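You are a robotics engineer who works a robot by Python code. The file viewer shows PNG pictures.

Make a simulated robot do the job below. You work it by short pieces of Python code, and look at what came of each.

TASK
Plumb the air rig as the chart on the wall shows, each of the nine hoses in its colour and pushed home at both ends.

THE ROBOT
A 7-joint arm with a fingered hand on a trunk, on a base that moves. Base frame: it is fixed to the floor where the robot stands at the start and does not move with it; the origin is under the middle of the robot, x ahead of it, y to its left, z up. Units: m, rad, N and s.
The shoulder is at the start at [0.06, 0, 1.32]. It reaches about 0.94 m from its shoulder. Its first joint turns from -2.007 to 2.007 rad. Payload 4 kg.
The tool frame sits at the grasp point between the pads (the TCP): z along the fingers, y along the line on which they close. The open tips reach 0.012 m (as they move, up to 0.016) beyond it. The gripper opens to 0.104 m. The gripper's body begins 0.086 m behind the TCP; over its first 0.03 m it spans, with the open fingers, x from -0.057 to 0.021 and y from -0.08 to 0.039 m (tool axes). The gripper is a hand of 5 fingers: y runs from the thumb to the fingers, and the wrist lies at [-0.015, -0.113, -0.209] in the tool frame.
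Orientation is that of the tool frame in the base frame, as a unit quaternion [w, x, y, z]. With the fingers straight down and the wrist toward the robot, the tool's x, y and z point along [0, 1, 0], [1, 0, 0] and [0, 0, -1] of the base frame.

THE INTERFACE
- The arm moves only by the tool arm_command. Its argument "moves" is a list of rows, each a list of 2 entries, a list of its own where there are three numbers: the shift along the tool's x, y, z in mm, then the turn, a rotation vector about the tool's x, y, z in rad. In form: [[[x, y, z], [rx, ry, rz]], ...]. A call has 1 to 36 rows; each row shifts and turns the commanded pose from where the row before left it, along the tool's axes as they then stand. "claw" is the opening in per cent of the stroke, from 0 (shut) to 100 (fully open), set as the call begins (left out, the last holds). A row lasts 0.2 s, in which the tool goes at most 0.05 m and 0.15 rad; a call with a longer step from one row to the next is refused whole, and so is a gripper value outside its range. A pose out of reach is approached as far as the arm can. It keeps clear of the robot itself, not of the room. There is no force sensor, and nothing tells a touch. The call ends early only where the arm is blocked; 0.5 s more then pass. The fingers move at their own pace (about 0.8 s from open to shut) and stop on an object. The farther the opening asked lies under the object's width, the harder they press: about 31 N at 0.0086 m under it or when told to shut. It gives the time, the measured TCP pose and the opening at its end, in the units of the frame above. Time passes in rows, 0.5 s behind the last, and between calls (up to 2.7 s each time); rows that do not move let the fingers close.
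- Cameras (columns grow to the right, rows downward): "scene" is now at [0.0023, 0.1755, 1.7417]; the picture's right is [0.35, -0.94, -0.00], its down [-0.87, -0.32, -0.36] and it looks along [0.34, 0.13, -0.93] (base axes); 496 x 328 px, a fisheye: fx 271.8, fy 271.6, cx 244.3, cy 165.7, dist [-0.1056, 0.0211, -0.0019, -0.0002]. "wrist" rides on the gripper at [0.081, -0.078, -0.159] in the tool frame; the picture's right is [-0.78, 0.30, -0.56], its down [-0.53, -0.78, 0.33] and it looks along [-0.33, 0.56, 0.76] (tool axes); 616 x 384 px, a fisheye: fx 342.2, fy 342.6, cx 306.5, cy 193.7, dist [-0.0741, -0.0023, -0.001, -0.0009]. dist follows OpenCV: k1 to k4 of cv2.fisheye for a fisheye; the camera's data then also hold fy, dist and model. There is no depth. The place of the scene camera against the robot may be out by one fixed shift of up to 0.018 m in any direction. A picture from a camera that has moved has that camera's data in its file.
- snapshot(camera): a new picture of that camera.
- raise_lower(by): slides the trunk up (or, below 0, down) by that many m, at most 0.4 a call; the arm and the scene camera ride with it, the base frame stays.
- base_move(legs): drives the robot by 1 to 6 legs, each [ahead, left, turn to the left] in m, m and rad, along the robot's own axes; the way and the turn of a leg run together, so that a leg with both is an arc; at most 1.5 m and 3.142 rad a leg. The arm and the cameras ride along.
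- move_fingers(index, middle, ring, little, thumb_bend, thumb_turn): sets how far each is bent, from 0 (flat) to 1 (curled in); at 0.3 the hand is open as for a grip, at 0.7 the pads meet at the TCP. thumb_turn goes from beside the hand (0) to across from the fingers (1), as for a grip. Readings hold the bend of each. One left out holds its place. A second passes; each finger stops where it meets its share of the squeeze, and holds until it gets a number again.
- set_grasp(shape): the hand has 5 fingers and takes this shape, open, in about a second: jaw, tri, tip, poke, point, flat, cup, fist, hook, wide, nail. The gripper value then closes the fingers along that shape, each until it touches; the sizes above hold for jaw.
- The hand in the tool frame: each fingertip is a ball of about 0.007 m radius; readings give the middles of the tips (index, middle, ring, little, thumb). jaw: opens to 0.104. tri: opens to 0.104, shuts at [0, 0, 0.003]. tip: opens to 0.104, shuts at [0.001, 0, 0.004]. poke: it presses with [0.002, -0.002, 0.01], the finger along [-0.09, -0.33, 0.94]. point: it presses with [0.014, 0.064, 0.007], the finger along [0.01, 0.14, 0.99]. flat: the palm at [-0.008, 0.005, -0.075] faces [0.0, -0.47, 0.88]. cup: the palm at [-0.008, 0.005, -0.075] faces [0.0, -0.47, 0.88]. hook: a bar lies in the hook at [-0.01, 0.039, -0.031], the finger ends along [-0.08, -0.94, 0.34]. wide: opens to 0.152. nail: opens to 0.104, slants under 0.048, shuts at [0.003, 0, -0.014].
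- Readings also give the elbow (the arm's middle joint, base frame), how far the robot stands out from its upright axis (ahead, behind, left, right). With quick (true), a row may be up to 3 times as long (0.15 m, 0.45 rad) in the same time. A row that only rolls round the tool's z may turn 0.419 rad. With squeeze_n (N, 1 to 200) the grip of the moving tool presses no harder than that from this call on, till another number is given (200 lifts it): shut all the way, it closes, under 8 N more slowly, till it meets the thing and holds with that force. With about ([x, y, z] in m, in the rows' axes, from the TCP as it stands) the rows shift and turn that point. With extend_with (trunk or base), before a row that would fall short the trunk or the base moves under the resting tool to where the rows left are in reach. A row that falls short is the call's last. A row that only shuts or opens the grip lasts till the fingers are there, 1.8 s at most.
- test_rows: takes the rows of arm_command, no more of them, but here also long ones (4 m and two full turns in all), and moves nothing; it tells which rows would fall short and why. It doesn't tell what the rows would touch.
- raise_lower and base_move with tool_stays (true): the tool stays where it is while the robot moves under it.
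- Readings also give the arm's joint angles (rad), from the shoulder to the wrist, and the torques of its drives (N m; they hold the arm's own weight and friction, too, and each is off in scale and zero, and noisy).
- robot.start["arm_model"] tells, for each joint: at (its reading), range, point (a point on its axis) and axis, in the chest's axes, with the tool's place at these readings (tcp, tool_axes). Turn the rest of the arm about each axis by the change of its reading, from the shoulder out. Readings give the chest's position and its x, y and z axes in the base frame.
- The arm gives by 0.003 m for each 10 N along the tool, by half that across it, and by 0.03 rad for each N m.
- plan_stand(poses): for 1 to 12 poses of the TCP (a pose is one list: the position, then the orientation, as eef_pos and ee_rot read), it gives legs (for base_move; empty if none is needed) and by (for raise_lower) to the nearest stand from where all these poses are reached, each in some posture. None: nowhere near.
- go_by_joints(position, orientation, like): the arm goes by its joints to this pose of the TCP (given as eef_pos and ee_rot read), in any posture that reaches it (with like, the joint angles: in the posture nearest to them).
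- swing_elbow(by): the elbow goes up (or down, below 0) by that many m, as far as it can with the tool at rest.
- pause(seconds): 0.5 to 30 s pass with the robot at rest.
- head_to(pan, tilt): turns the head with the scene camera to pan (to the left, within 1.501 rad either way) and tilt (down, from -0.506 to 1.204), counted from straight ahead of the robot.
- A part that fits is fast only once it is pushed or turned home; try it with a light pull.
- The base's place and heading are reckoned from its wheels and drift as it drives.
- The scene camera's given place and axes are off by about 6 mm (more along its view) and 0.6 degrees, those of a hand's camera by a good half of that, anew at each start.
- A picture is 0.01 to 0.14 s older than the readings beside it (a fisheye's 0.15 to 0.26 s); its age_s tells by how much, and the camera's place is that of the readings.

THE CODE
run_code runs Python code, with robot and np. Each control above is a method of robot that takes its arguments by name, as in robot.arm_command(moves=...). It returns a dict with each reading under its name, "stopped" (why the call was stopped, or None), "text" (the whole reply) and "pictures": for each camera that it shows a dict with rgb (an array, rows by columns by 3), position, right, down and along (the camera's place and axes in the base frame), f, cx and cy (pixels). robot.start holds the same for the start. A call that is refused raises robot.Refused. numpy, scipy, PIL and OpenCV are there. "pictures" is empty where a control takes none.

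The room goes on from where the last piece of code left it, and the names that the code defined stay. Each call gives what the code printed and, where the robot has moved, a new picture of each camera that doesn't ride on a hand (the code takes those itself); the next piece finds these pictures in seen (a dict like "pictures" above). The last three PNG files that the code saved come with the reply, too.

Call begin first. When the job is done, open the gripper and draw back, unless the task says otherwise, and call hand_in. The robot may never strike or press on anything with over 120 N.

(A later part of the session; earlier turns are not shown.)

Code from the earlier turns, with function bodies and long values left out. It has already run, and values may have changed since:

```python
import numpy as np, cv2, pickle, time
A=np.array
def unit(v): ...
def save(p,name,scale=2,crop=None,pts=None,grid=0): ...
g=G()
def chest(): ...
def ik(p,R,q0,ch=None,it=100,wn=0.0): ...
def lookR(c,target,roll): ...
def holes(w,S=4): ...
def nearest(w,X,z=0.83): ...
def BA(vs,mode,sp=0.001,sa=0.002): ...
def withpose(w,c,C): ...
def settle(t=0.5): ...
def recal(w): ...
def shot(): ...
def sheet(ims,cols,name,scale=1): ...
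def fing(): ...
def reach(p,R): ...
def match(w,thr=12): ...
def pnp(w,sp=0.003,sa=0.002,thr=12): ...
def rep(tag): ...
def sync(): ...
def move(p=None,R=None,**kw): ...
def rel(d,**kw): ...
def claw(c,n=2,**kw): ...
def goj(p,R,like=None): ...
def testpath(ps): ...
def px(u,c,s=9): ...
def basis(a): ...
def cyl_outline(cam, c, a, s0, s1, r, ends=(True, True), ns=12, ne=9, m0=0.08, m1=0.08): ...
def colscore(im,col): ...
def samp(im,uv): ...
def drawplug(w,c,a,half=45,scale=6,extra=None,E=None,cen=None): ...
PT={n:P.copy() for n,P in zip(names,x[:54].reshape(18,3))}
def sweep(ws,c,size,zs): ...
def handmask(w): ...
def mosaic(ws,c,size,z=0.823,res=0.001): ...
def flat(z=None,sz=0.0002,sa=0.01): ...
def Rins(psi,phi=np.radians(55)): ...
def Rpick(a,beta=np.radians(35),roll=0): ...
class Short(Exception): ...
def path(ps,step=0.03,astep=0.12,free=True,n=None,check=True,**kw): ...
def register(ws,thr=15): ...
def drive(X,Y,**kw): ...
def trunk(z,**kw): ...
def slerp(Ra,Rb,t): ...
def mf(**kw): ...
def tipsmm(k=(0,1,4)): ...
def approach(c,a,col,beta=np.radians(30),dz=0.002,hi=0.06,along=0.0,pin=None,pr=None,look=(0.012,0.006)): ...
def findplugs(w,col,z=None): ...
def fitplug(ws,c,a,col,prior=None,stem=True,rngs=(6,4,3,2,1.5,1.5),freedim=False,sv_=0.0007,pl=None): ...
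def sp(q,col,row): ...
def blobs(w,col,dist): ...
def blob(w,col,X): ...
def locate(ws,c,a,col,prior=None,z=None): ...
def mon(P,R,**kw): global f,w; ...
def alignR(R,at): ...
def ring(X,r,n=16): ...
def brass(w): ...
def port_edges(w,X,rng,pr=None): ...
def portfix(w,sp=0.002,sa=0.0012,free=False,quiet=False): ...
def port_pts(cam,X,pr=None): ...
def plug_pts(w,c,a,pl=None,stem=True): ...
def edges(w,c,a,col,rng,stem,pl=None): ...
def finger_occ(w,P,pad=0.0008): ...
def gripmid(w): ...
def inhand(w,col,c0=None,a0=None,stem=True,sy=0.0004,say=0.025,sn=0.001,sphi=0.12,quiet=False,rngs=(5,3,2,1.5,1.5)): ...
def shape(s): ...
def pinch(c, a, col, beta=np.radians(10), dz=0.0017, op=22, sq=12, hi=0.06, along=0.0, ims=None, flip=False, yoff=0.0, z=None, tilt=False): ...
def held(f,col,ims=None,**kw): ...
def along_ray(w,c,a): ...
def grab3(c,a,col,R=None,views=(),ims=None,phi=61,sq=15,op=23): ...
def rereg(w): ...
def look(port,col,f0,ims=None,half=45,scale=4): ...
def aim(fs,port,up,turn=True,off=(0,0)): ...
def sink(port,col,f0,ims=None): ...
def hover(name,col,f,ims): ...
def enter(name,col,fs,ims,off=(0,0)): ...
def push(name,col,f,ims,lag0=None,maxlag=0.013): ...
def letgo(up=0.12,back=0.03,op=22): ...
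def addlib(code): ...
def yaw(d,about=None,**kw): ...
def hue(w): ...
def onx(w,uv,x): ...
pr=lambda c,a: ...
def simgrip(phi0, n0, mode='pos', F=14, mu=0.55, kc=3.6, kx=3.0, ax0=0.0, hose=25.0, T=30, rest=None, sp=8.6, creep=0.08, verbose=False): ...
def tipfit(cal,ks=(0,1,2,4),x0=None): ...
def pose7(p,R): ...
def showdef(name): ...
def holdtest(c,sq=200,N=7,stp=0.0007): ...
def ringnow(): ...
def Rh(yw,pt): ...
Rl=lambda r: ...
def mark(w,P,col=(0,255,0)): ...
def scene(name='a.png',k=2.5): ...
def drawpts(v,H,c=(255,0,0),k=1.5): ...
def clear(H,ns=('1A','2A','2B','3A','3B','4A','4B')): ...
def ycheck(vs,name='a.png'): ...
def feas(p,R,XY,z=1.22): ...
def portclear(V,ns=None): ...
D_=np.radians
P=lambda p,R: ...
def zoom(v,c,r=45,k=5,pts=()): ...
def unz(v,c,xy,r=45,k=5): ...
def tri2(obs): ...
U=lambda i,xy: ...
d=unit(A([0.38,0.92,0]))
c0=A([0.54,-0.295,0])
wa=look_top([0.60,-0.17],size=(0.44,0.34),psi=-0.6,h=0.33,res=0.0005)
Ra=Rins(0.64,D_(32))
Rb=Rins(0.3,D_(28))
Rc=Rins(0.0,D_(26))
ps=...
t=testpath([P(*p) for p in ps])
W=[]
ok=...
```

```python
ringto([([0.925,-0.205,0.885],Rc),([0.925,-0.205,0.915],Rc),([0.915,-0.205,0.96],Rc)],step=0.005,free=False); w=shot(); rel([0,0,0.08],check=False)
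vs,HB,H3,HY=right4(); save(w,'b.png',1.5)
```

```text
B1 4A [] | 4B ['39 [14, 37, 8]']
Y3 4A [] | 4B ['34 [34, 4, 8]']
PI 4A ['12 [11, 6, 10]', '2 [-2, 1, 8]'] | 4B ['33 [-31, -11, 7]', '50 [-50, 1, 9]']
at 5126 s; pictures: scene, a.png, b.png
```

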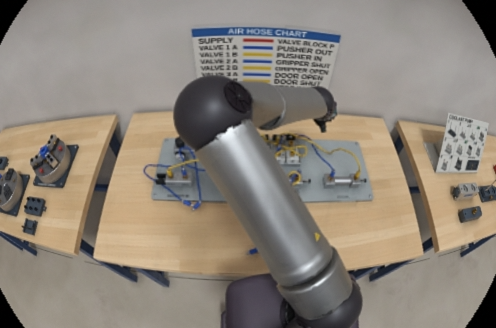

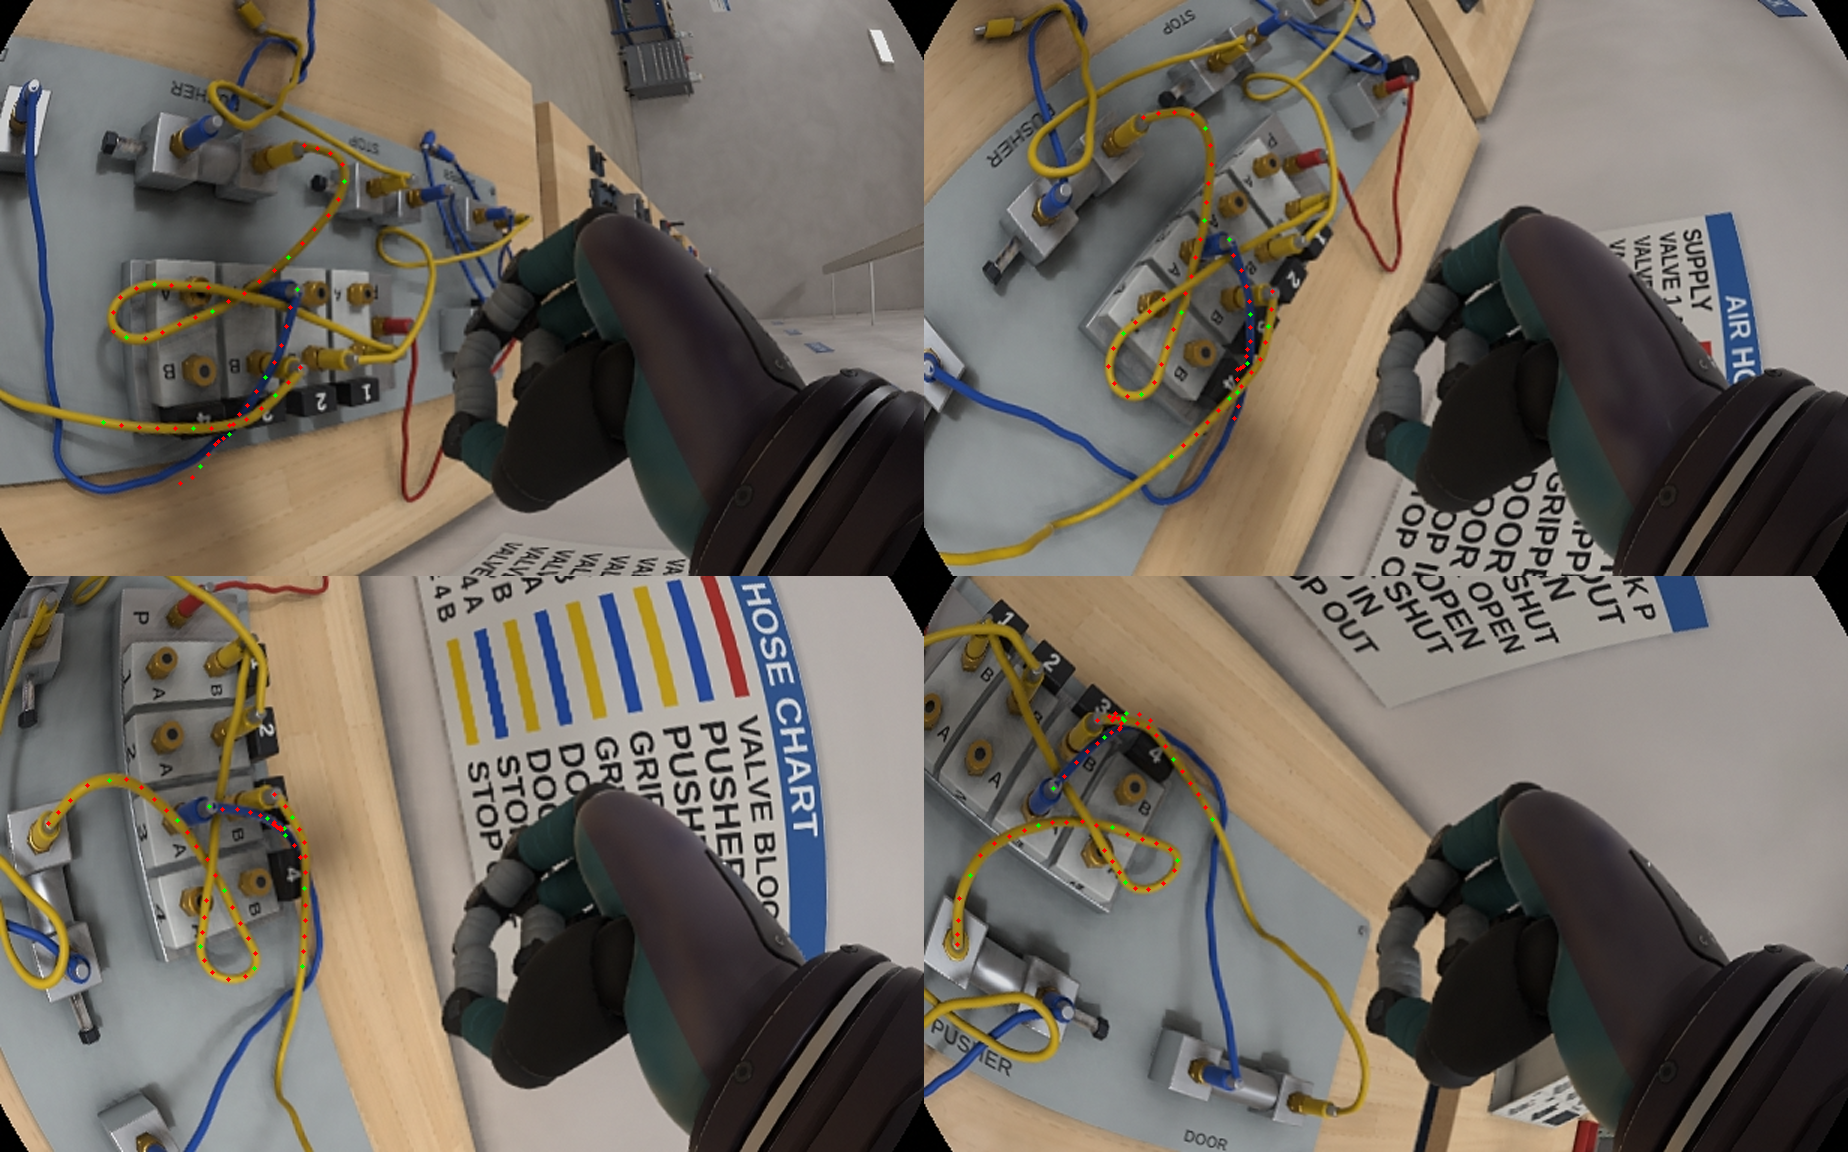

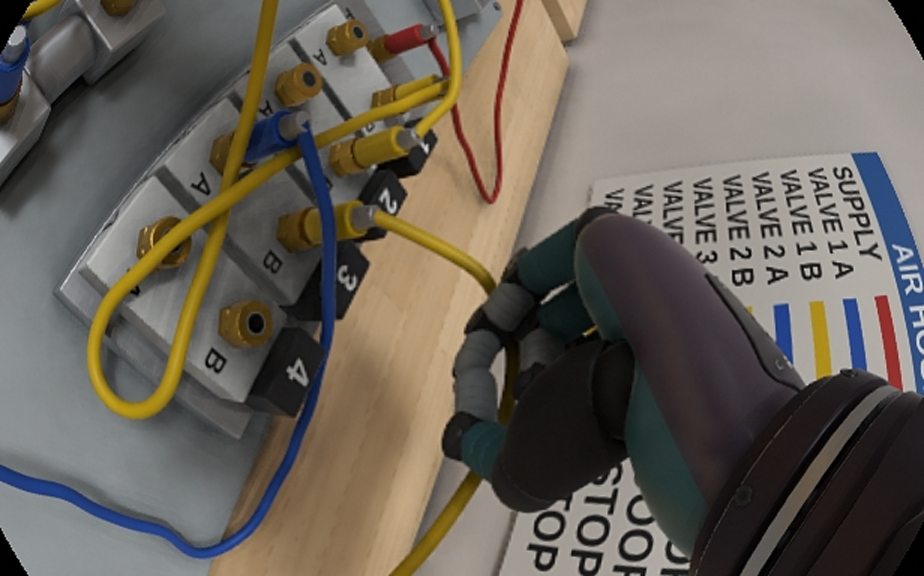

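```python
cz=[0.80,-0.24,0.875]; sheet([zoom(v,cz) for v in vs],4,'a.png'); print(HY[10:].round(3).tolist())
Ra=Rins(0.0,D_(10))
ps=[([0.856,-0.252,0.93],Ra),([0.856,-0.252,0.899],Ra),([0.815,-0.252,0.899],Ra),([0.778,-0.250,0.897],Ra),([0.772,-0.250,0.875],Ra)]
fly(A([0.80,-0.24,1.08]),Rins(-0.4,0.2)); fly(ps[0][0]+A([0,0,0.04])-Ra@PNAIL,Ra)
t=testpath([P(*p) for p in ps]); print(t); W=[]
if t[0]:
    for i,p in enumerate(ps):
        ok=softto([p],step=0.006,lim=0.0045)
        if i: w=portfix(shot(),quiet=True); W.append(w['rgb']); print(i,(w['tp']+w['tR']@PNAIL).round(4))
        if not ok: break
    sheet(W,2,'b.png')
```

```text
[[0.803, -0.177, 0.914], [0.81, -0.185, 0.909], [0.817, -0.194, 0.906], [0.822, -0.204, 0.902], [0.827, -0.214, 0.9], [0.831, -0.226, 0.898], [0.835, -0.237, 0.897], [0.839, -0.248, 0.895], [0.842, -0.26, 0.892], [0.841, -0.27, 0.887], [0.838, -0.276, 0.877], [0.827, -0.274, 0.872], [0.818, -0.267, 0.868], [0.813, -0.256, 0.871], [0.811, -0.246, 0.877], [0.812, -0.236, 0.885], [0.813, -0.227, 0.892], [0.813, -0.217, 0.899]]
(True, 'every row is in reach')
1 [ 0.8527 -0.2516  0.898 ]
2 [ 0.8117 -0.2514  0.8988]
3 [ 0.7754 -0.2489  0.8976]
4 [ 0.7686 -0.2496  0.875 ]
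at 5145 s; pictures: scene, a.png, b.png
```

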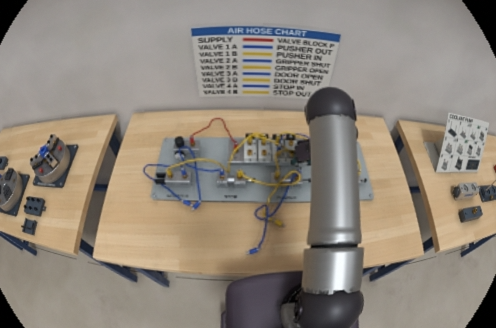

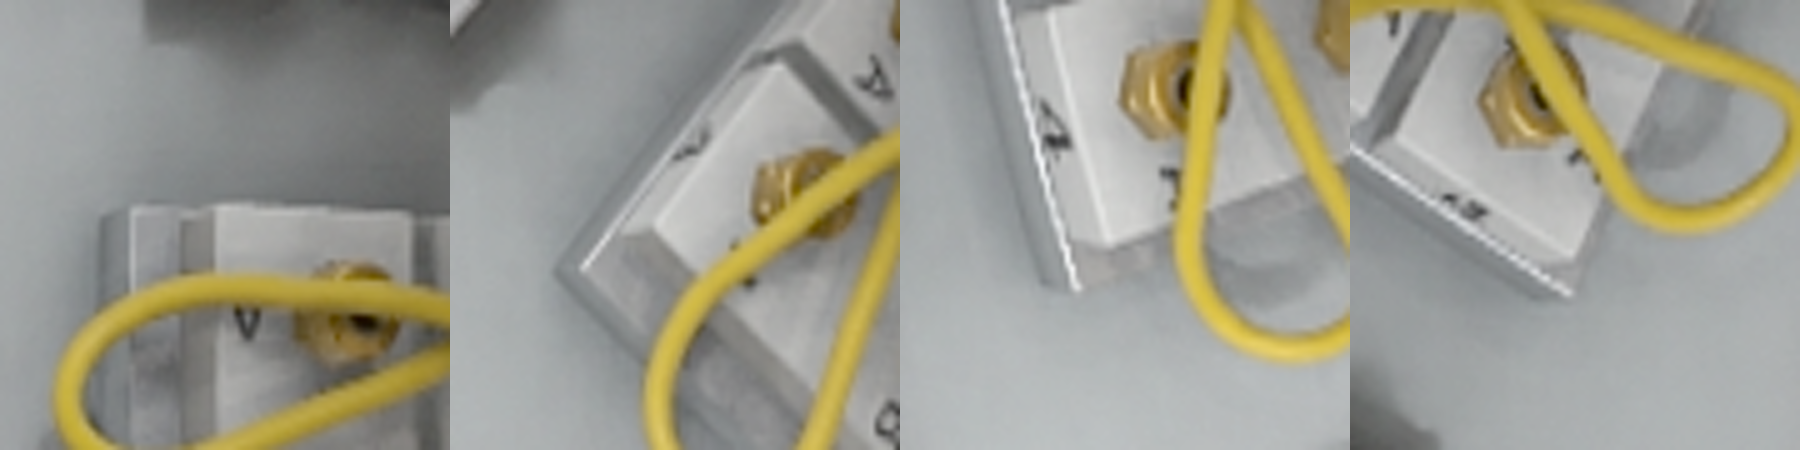

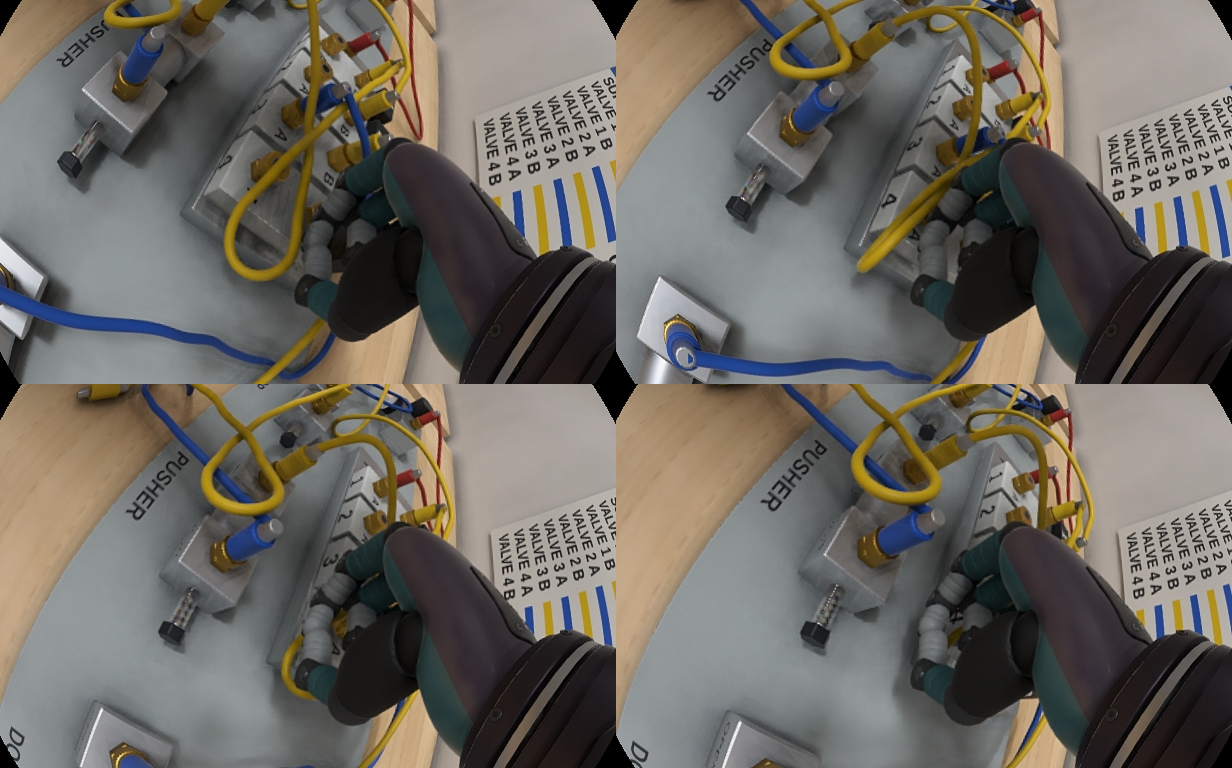

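```python
ringto([([0.768,-0.25,0.90],Ra),([0.772,-0.25,0.96],Ra)],step=0.006,free=False); rel([0,0,0.08],check=False)
vs,HB,H3,HY=right4(); print(HY[10:].round(3).tolist()); sheet([zoom(v,[0.81,-0.23,0.885],r=60,k=3.7) for v in vs],4,'b.png') if False else sheet([zoom(v,[0.81,-0.23,0.885],r=56,k=4) for v in vs],4,'b.png')
```

```text
B1 4A [] | 4B ['39 [13, 37, 9]']
Y3 4A [] | 4B ['33 [33, 1, 10]']
PI 4A ['1 [1, -1, 2]', '14 [-14, 2, 2]'] | 4B ['47 [-47, -3, 2]']
[[0.801, -0.172, 0.91], [0.807, -0.179, 0.902], [0.812, -0.187, 0.894], [0.814, -0.198, 0.893], [0.816, -0.21, 0.892], [0.817, -0.222, 0.892], [0.816, -0.234, 0.891], [0.816, -0.246, 0.888], [0.814, -0.258, 0.887], [0.812, -0.269, 0.882], [0.805, -0.273, 0.874], [0.796, -0.27, 0.866], [0.791, -0.26, 0.861], [0.79, -0.248, 0.861], [0.791, -0.238, 0.866], [0.793, -0.23, 0.876], [0.798, -0.224, 0.884], [0.801, -0.216, 0.893]]
at 5160 s; pictures: scene, a.png, b.png
```

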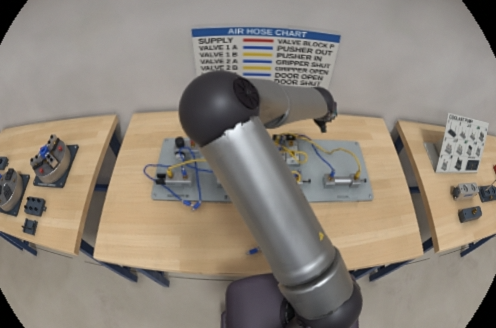

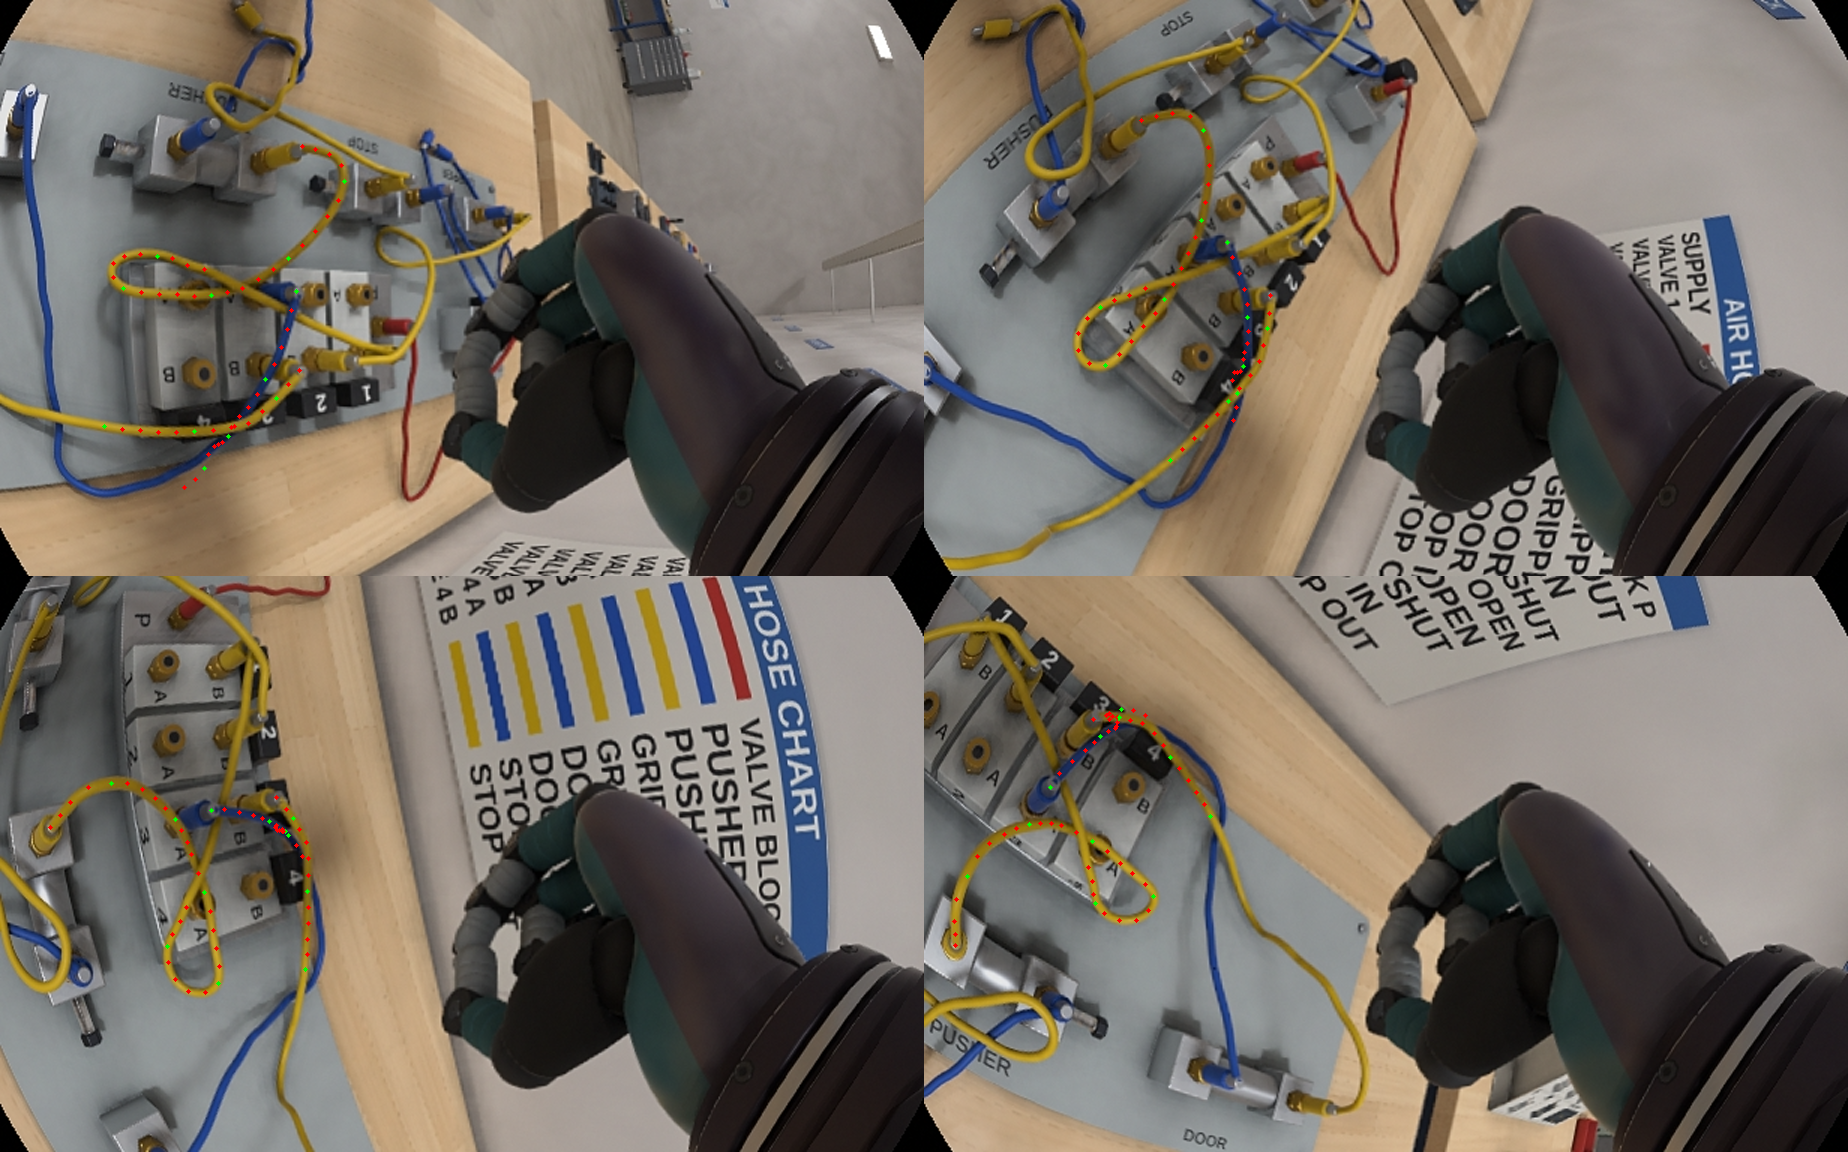

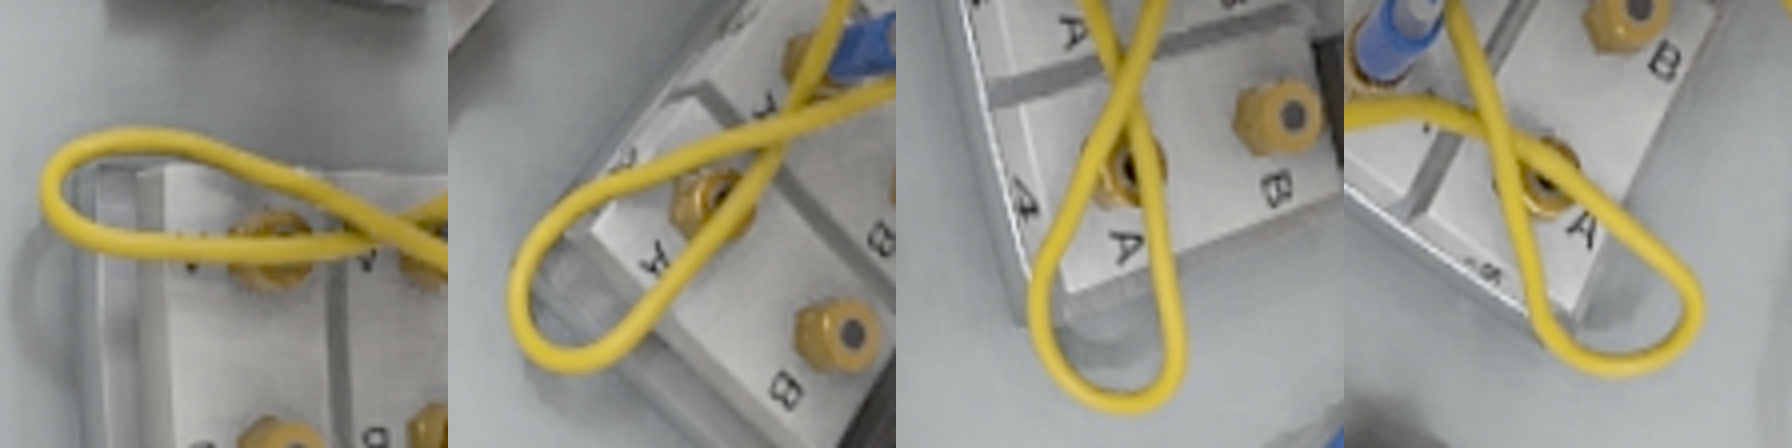

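```python
ps=[([0.836,-0.256,0.93],Ra),([0.836,-0.256,0.8885],Ra),([0.805,-0.256,0.8885],Ra),([0.785,-0.254,0.884],Ra),([0.776,-0.252,0.868],Ra)]
fly(A([0.80,-0.24,1.08]),Rins(-0.4,0.2)); fly(ps[0][0]+A([0,0,0.04])-Ra@PNAIL,Ra)
t=testpath([P(*p) for p in ps]); print(t); W=[]
if t[0]:
    for i,p in enumerate(ps):
        ok=softto([p],step=0.005,lim=0.0045)
        if i: w=portfix(shot(),quiet=True); W.append(w['rgb']); print(i,(w['tp']+w['tR']@PNAIL).round(4))
        if not ok: break
    sheet(W,2,'b.png')
```

```text
(True, 'every row is in reach')
1 [ 0.8366 -0.256   0.8878]
2 [ 0.8044 -0.2581  0.8895]
3 [ 0.7848 -0.2561  0.8846]
4 [ 0.7765 -0.2529  0.8686]
at 5178 s; pictures: scene, b.png
```

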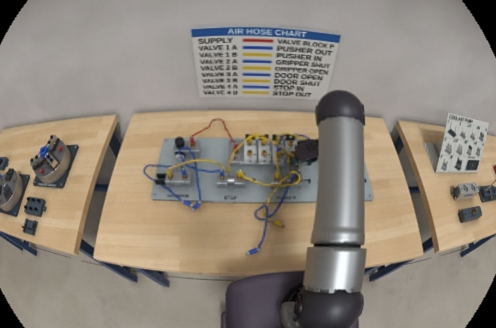

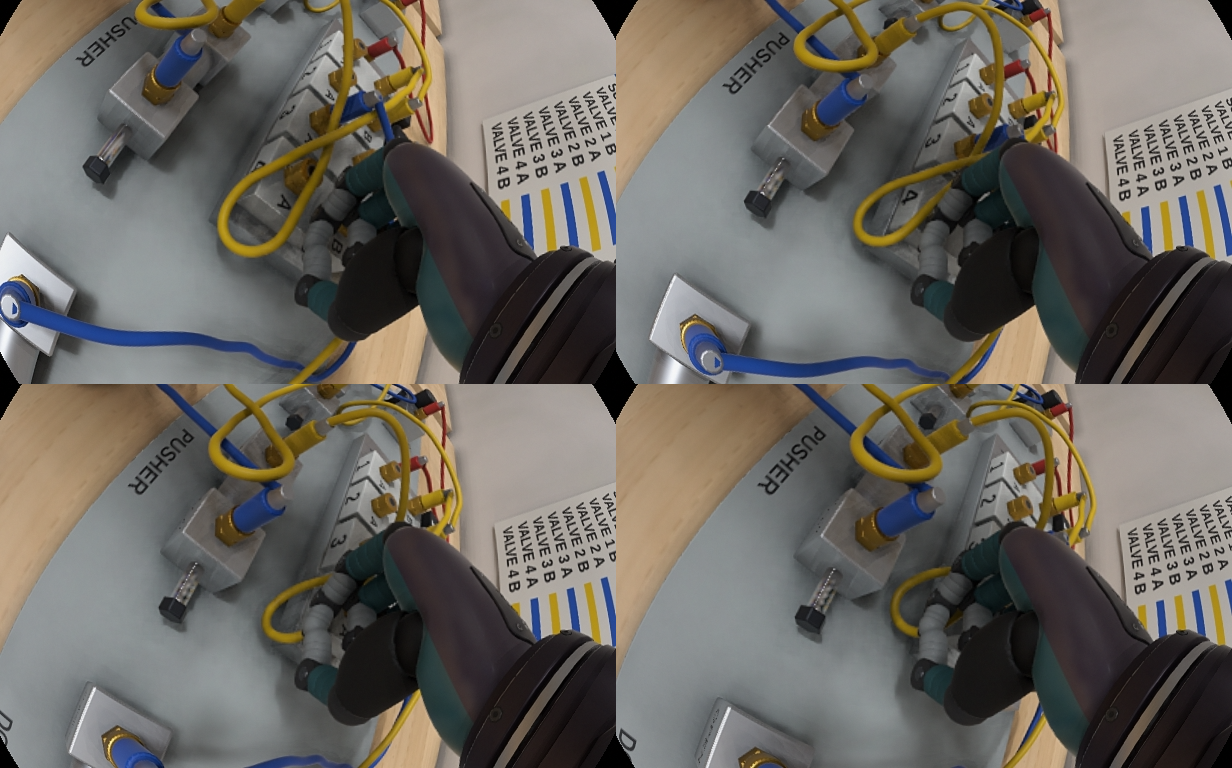

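```python
ringto([([0.774,-0.262,0.875],Ra),([0.774,-0.266,0.90],Ra),([0.778,-0.26,0.96],Ra)],step=0.005,free=False); rel([0,0,0.08],check=False)
vs,HB,H3,HY=right4(); print(HY[10:].round(3).tolist()); sheet([zoom(v,[0.81,-0.23,0.885],r=56,k=4) for v in vs],4,'b.png')
```

```text
B1 4A [] | 4B ['39 [13, 37, 9]']
Y3 4A [] | 4B ['33 [33, 2, 10]']
PI 4A ['11 [-11, 3, -2]', '23 [-19, 14, -2]'] | 4B []
[[0.799, -0.173, 0.91], [0.804, -0.18, 0.902], [0.808, -0.188, 0.894], [0.807, -0.2, 0.89], [0.805, -0.211, 0.889], [0.802, -0.223, 0.887], [0.799, -0.233, 0.882], [0.796, -0.244, 0.877], [0.792, -0.255, 0.873], [0.787, -0.262, 0.865], [0.78, -0.262, 0.856], [0.777, -0.251, 0.851], [0.775, -0.24, 0.847], [0.778, -0.229, 0.852], [0.78, -0.222, 0.862], [0.785, -0.216, 0.871], [0.791, -0.211, 0.88], [0.796, -0.204, 0.888]]
at 5194 s; pictures: scene, a.png, b.png
```

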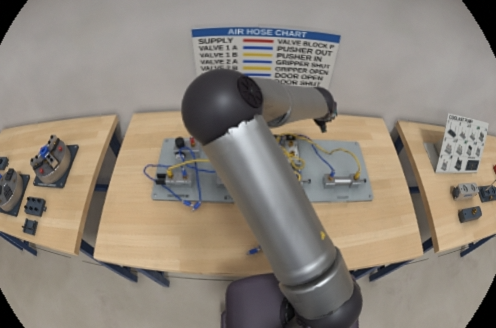

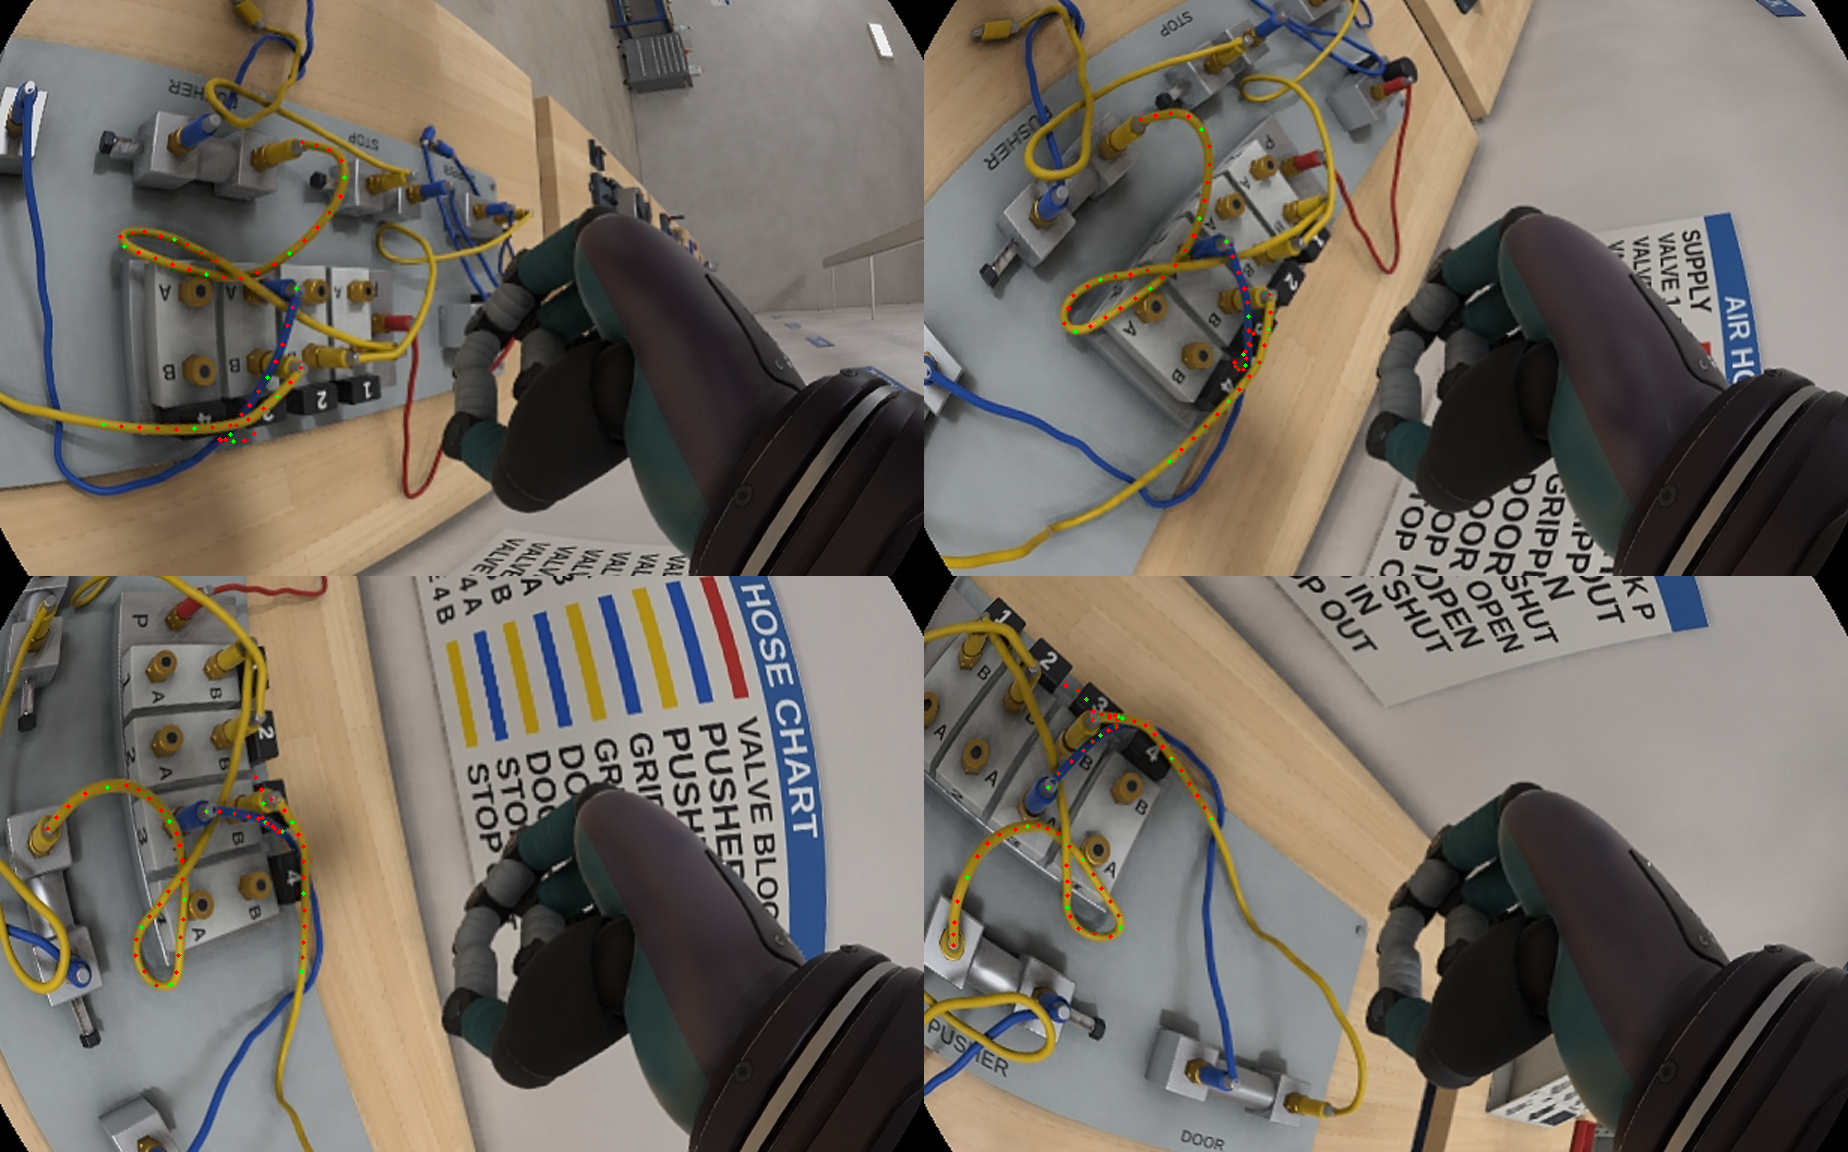

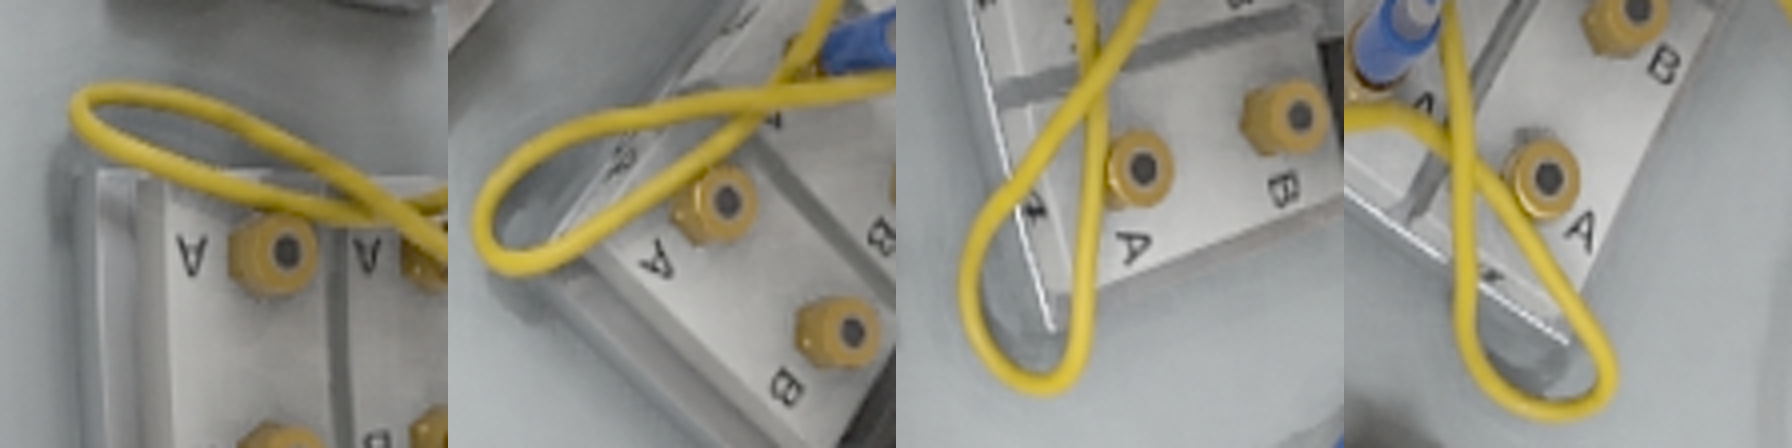

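```python
col='y'; fly(A([0.66,-0.2,1.12]),Rins(-0.2,0.1))
ps=[([0.578,-0.13,0.83],Rins(1.2,D_(-22))),([0.58,-0.14,0.95],Rins(1.1,D_(15))),([0.68,-0.2,1.07],Rins(0.9,D_(45))),(PT['4B']+[0,0,0.12],Rins(0.7,D_(57))),(PT['4B']+[0,0,0.04],Rins(0.7,D_(57)))]
o=track(ps,chest()[0][:2]); print([(m,a.round(1).tolist(),b.round(1).tolist()) for m,a,b in o[:3]])
goodpose(A([0.60,-0.14,1.08]),Rins(1.15,0.0),pref=o[0][1])
wa=look_top([0.572,-0.145],size=(0.16,0.16),psi=1.15,h=0.30,res=0.0003,name='a.png'); print(g.cp)
hp,d=flatgrab(wa,[0.565,-0.155],[-0.55,-0.83],col,L=0.0115)
```

```text
[(0.5, [0.4, 1.6, 1.0, 1.4, 2.2, -1.5, 1.3], [0.8, 2.0, 1.9, 0.8, 2.2, -1.4, 0.4]), (0.25, [-0.8, 1.5, -0.8, 1.4, -2.2, -1.5, 0.1], [0.3, 1.5, -0.3, 0.8, -1.8, -1.6, -0.4]), (0.17, [0.3, 1.5, 0.7, 1.4, -0.7, 1.3, -2.0], [0.8, 1.9, 1.7, 0.8, -0.7, 1.3, -2.8])]
posture [ 0.81  1.25  1.47  1.64  2.48 -1.68  1.22]
[ 0.6857 -0.1376  0.9664]
found [ 0.5625 -0.1557  0.8273] [-0.52 -0.85 -0.  ] 53 0.27
kink 34 d [ 0.04 -1.    0.  ] psi 1.61 hp [ 0.573  -0.1263  0.8273]
at 5207 s; pictures: scene, a.png, b.png
```

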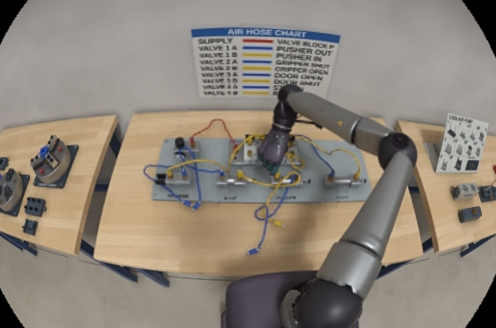

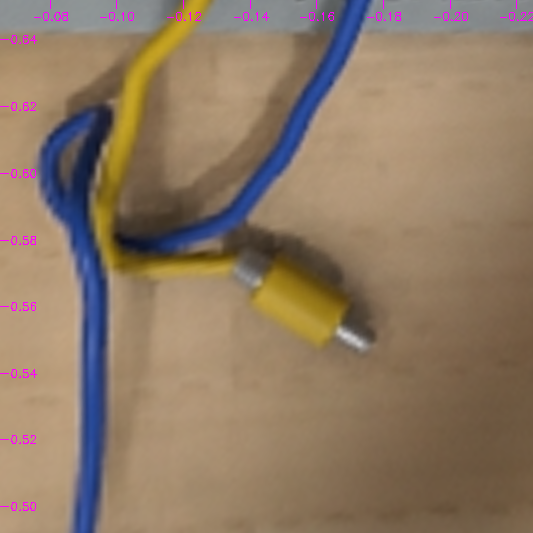

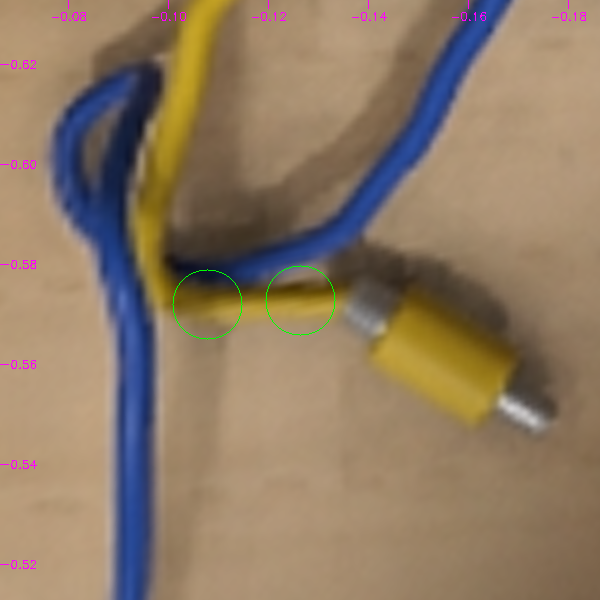

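```python
rel([0,0,0.06]); v0=wa
v1=spy([0.575,-0.125,0.83],psi=0.2,h=0.31,px=(200,150)); print(g.cp); v2=spy([0.575,-0.125,0.83],psi=-0.9,h=0.28,px=(200,150)); print(g.cp)
vs3=[v0,v1,v2]; ff=fitplug(vs3,[0.5625,-0.1557,0.8273],[-0.52,-0.85,0],col,rngs=(8,6,4,3,2,1.5)); J=ff['c']-ff['a']*0.021; print(ff['c'],ff['a'],ff['n'],J)
H=trace2(vs3,J,[0,1,0.2],'y',n=14,ds=0.008,s0=0.5); print(H.round(3).tolist())
Hb=trace2(vs3,A([0.718,-0.227,0.916]),[-0.8,0.5,0],'b',n=37,s0=0.5); print(Hb[10:].round(3).tolist())
sheet([drawpts(v,np.vstack([H,Hb])) for v in vs3],2,'b.png')
```

```text
move err [2.2713 0.8001 4.3981] [0.0022 0.0052 0.0014]
[ 0.6802 -0.2196  0.9802]
[ 0.5513 -0.2485  0.9454]
[ 0.564  -0.1564  0.8267] [-0.522  -0.8529  0.0043] 143 [ 0.5749 -0.1385  0.8266]
[[0.575, -0.139, 0.827], [0.577, -0.132, 0.831], [0.578, -0.125, 0.834], [0.579, -0.118, 0.838], [0.582, -0.111, 0.842], [0.588, -0.107, 0.845], [0.596, -0.107, 0.847], [0.603, -0.109, 0.85], [0.61, -0.112, 0.852], [0.617, -0.115, 0.853], [0.625, -0.118, 0.854], [0.632, -0.12, 0.856], [0.64, -0.122, 0.858], [0.646, -0.125, 0.862], [0.651, -0.13, 0.866]]
[[0.686, -0.21, 0.985], [0.691, -0.213, 0.996], [0.695, -0.217, 1.006], [0.699, -0.22, 1.017], [0.703, -0.223, 1.028], [0.706, -0.226, 1.039], [0.707, -0.229, 1.051], [0.71, -0.231, 1.062], [0.712, -0.234, 1.074], [0.714, -0.236, 1.086], [0.716, -0.239, 1.097], [0.718, -0.241, 1.109], [0.722, -0.245, 1.119], [0.726, -0.246, 1.131], [0.728, -0.246, 1.142], [0.728, -0.248, 1.154], [0.729, -0.249, 1.166], [0.729, -0.251, 1.178], [0.729, -0.252, 1.19], [0.729, -0.254, 1.202], [0.729, -0.256, 1.214], [0.73, -0.257, 1.226], [0.73, -0.259, 1.238], [0.731, -0.261, 1.249], [0.731, -0.263, 1.261], [0.73, -0.264, 1.273], [0.73, -0.266, 1.285], [0.73, -0.268, 1.297]]
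at 5214 s; pictures: scene, b.png
```

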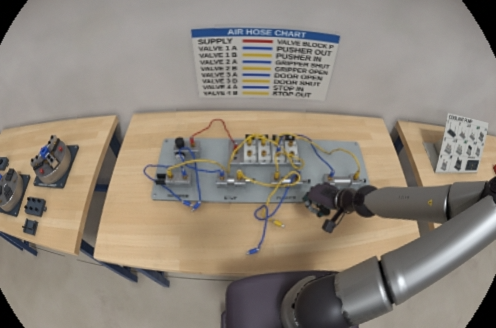

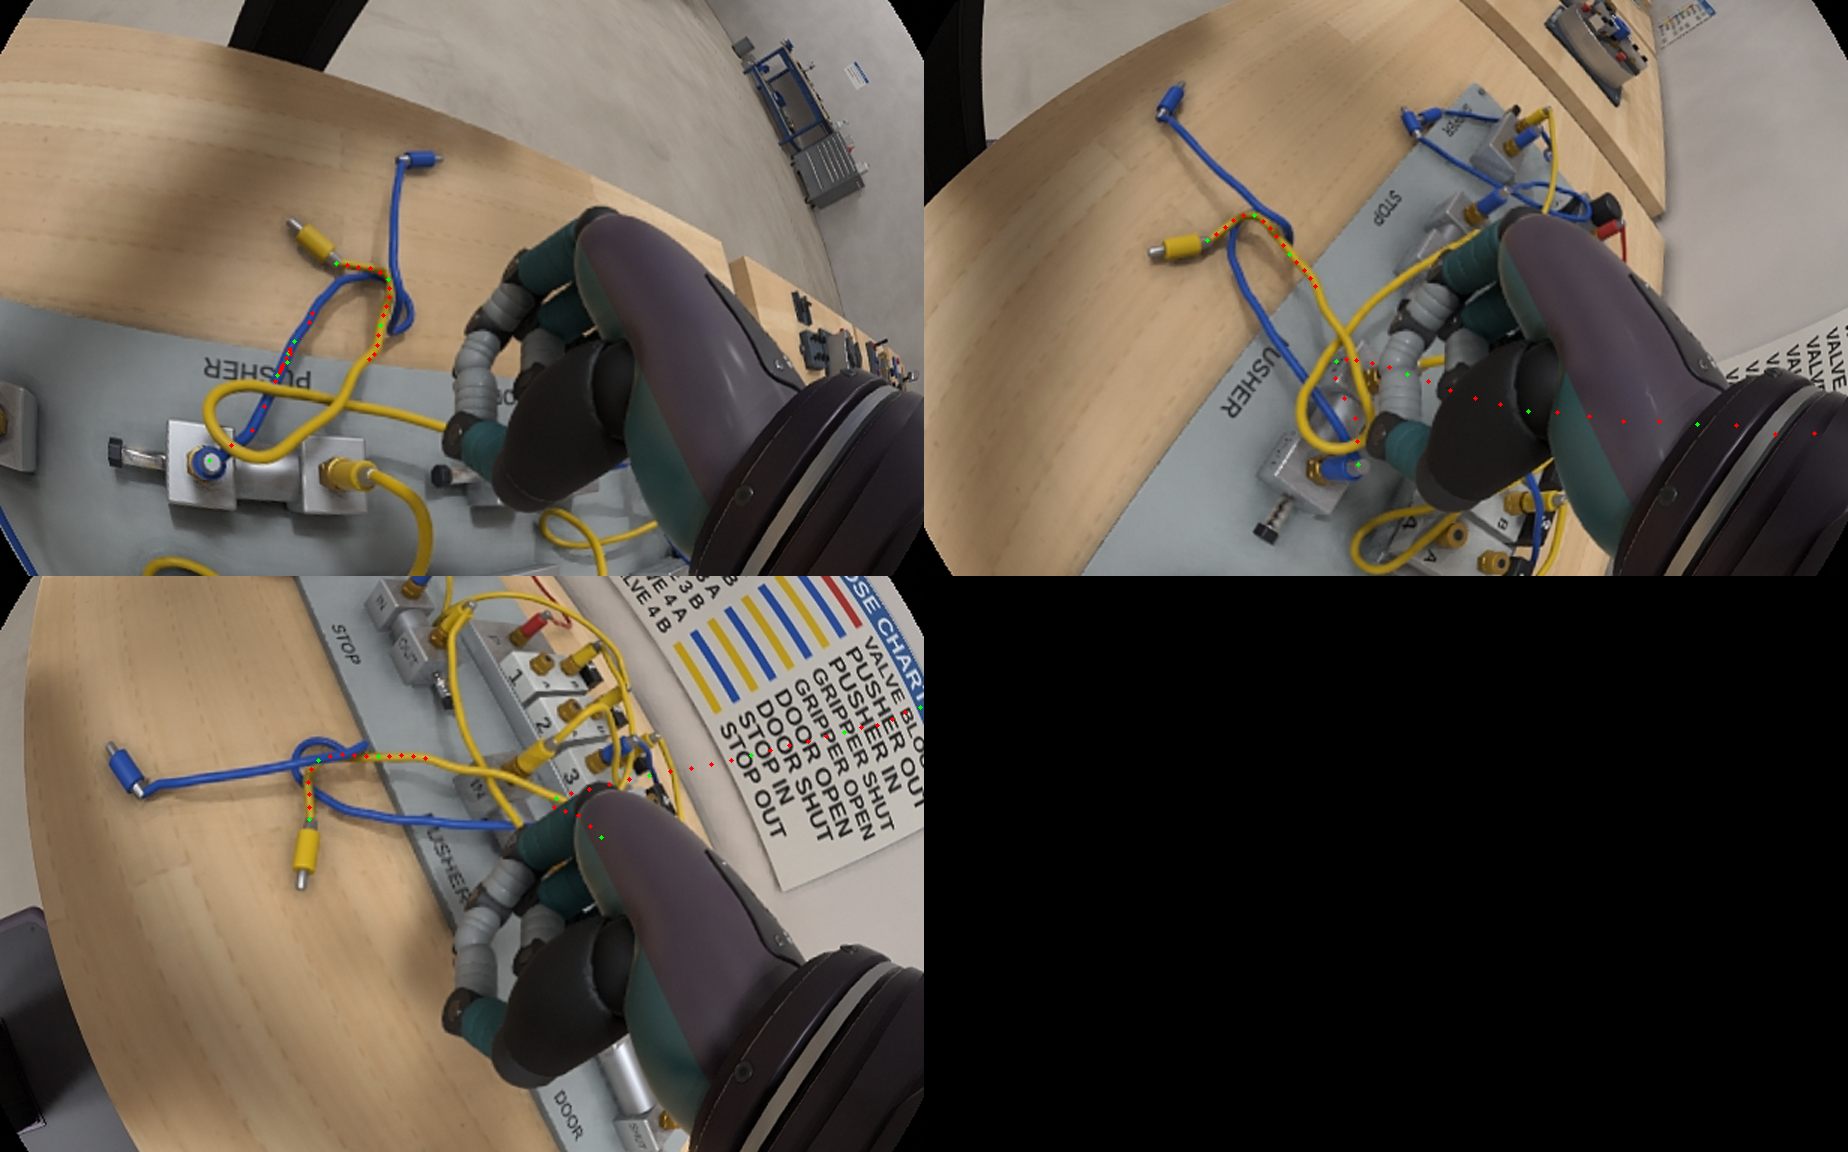

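```python
print(g.last['elbow']); dh=unit(A([-0.2,-0.86,0])); hp=A([0.5772,-0.1283,0.8330]); R=Rpick(dh,D_(-3)); p=hp-R@PNAIL
fly(A([0.58,-0.2,1.05]),g.cR); goodpose(p+[0,0,0.16],R,pref=[-0.6,1.0,-0.7,1.6,-2.2,-1.4,0.1])
fly(p+[0,0,0.06],R); shape('nail'); claw(14,3); mf(middle=1,ring=1,little=1); move(p+[0,0,0.014],R,step=0.012); w=shot(); tq0=A(g.last['joint torques'])
move(p+[0,0,0.003],R,step=0.004,free=False,check=False); w2=shot(); print(force(tq0).round(1),(w2['tp']+w2['tR']@PNAIL).round(4))
sheet([zoom(v,hp,r=70,k=4,pts=H[:5]) for v in (w,w2)],2,'a.png')
```

```text
[0.5034, -0.2251, 1.429]
posture [-0.67  0.98 -0.82  1.73 -2.38 -1.5  -0.3 ]
[-0.7  0.4 -1. ] [ 0.5769 -0.1276  0.8346]
at 5232 s; pictures: scene, a.png
```

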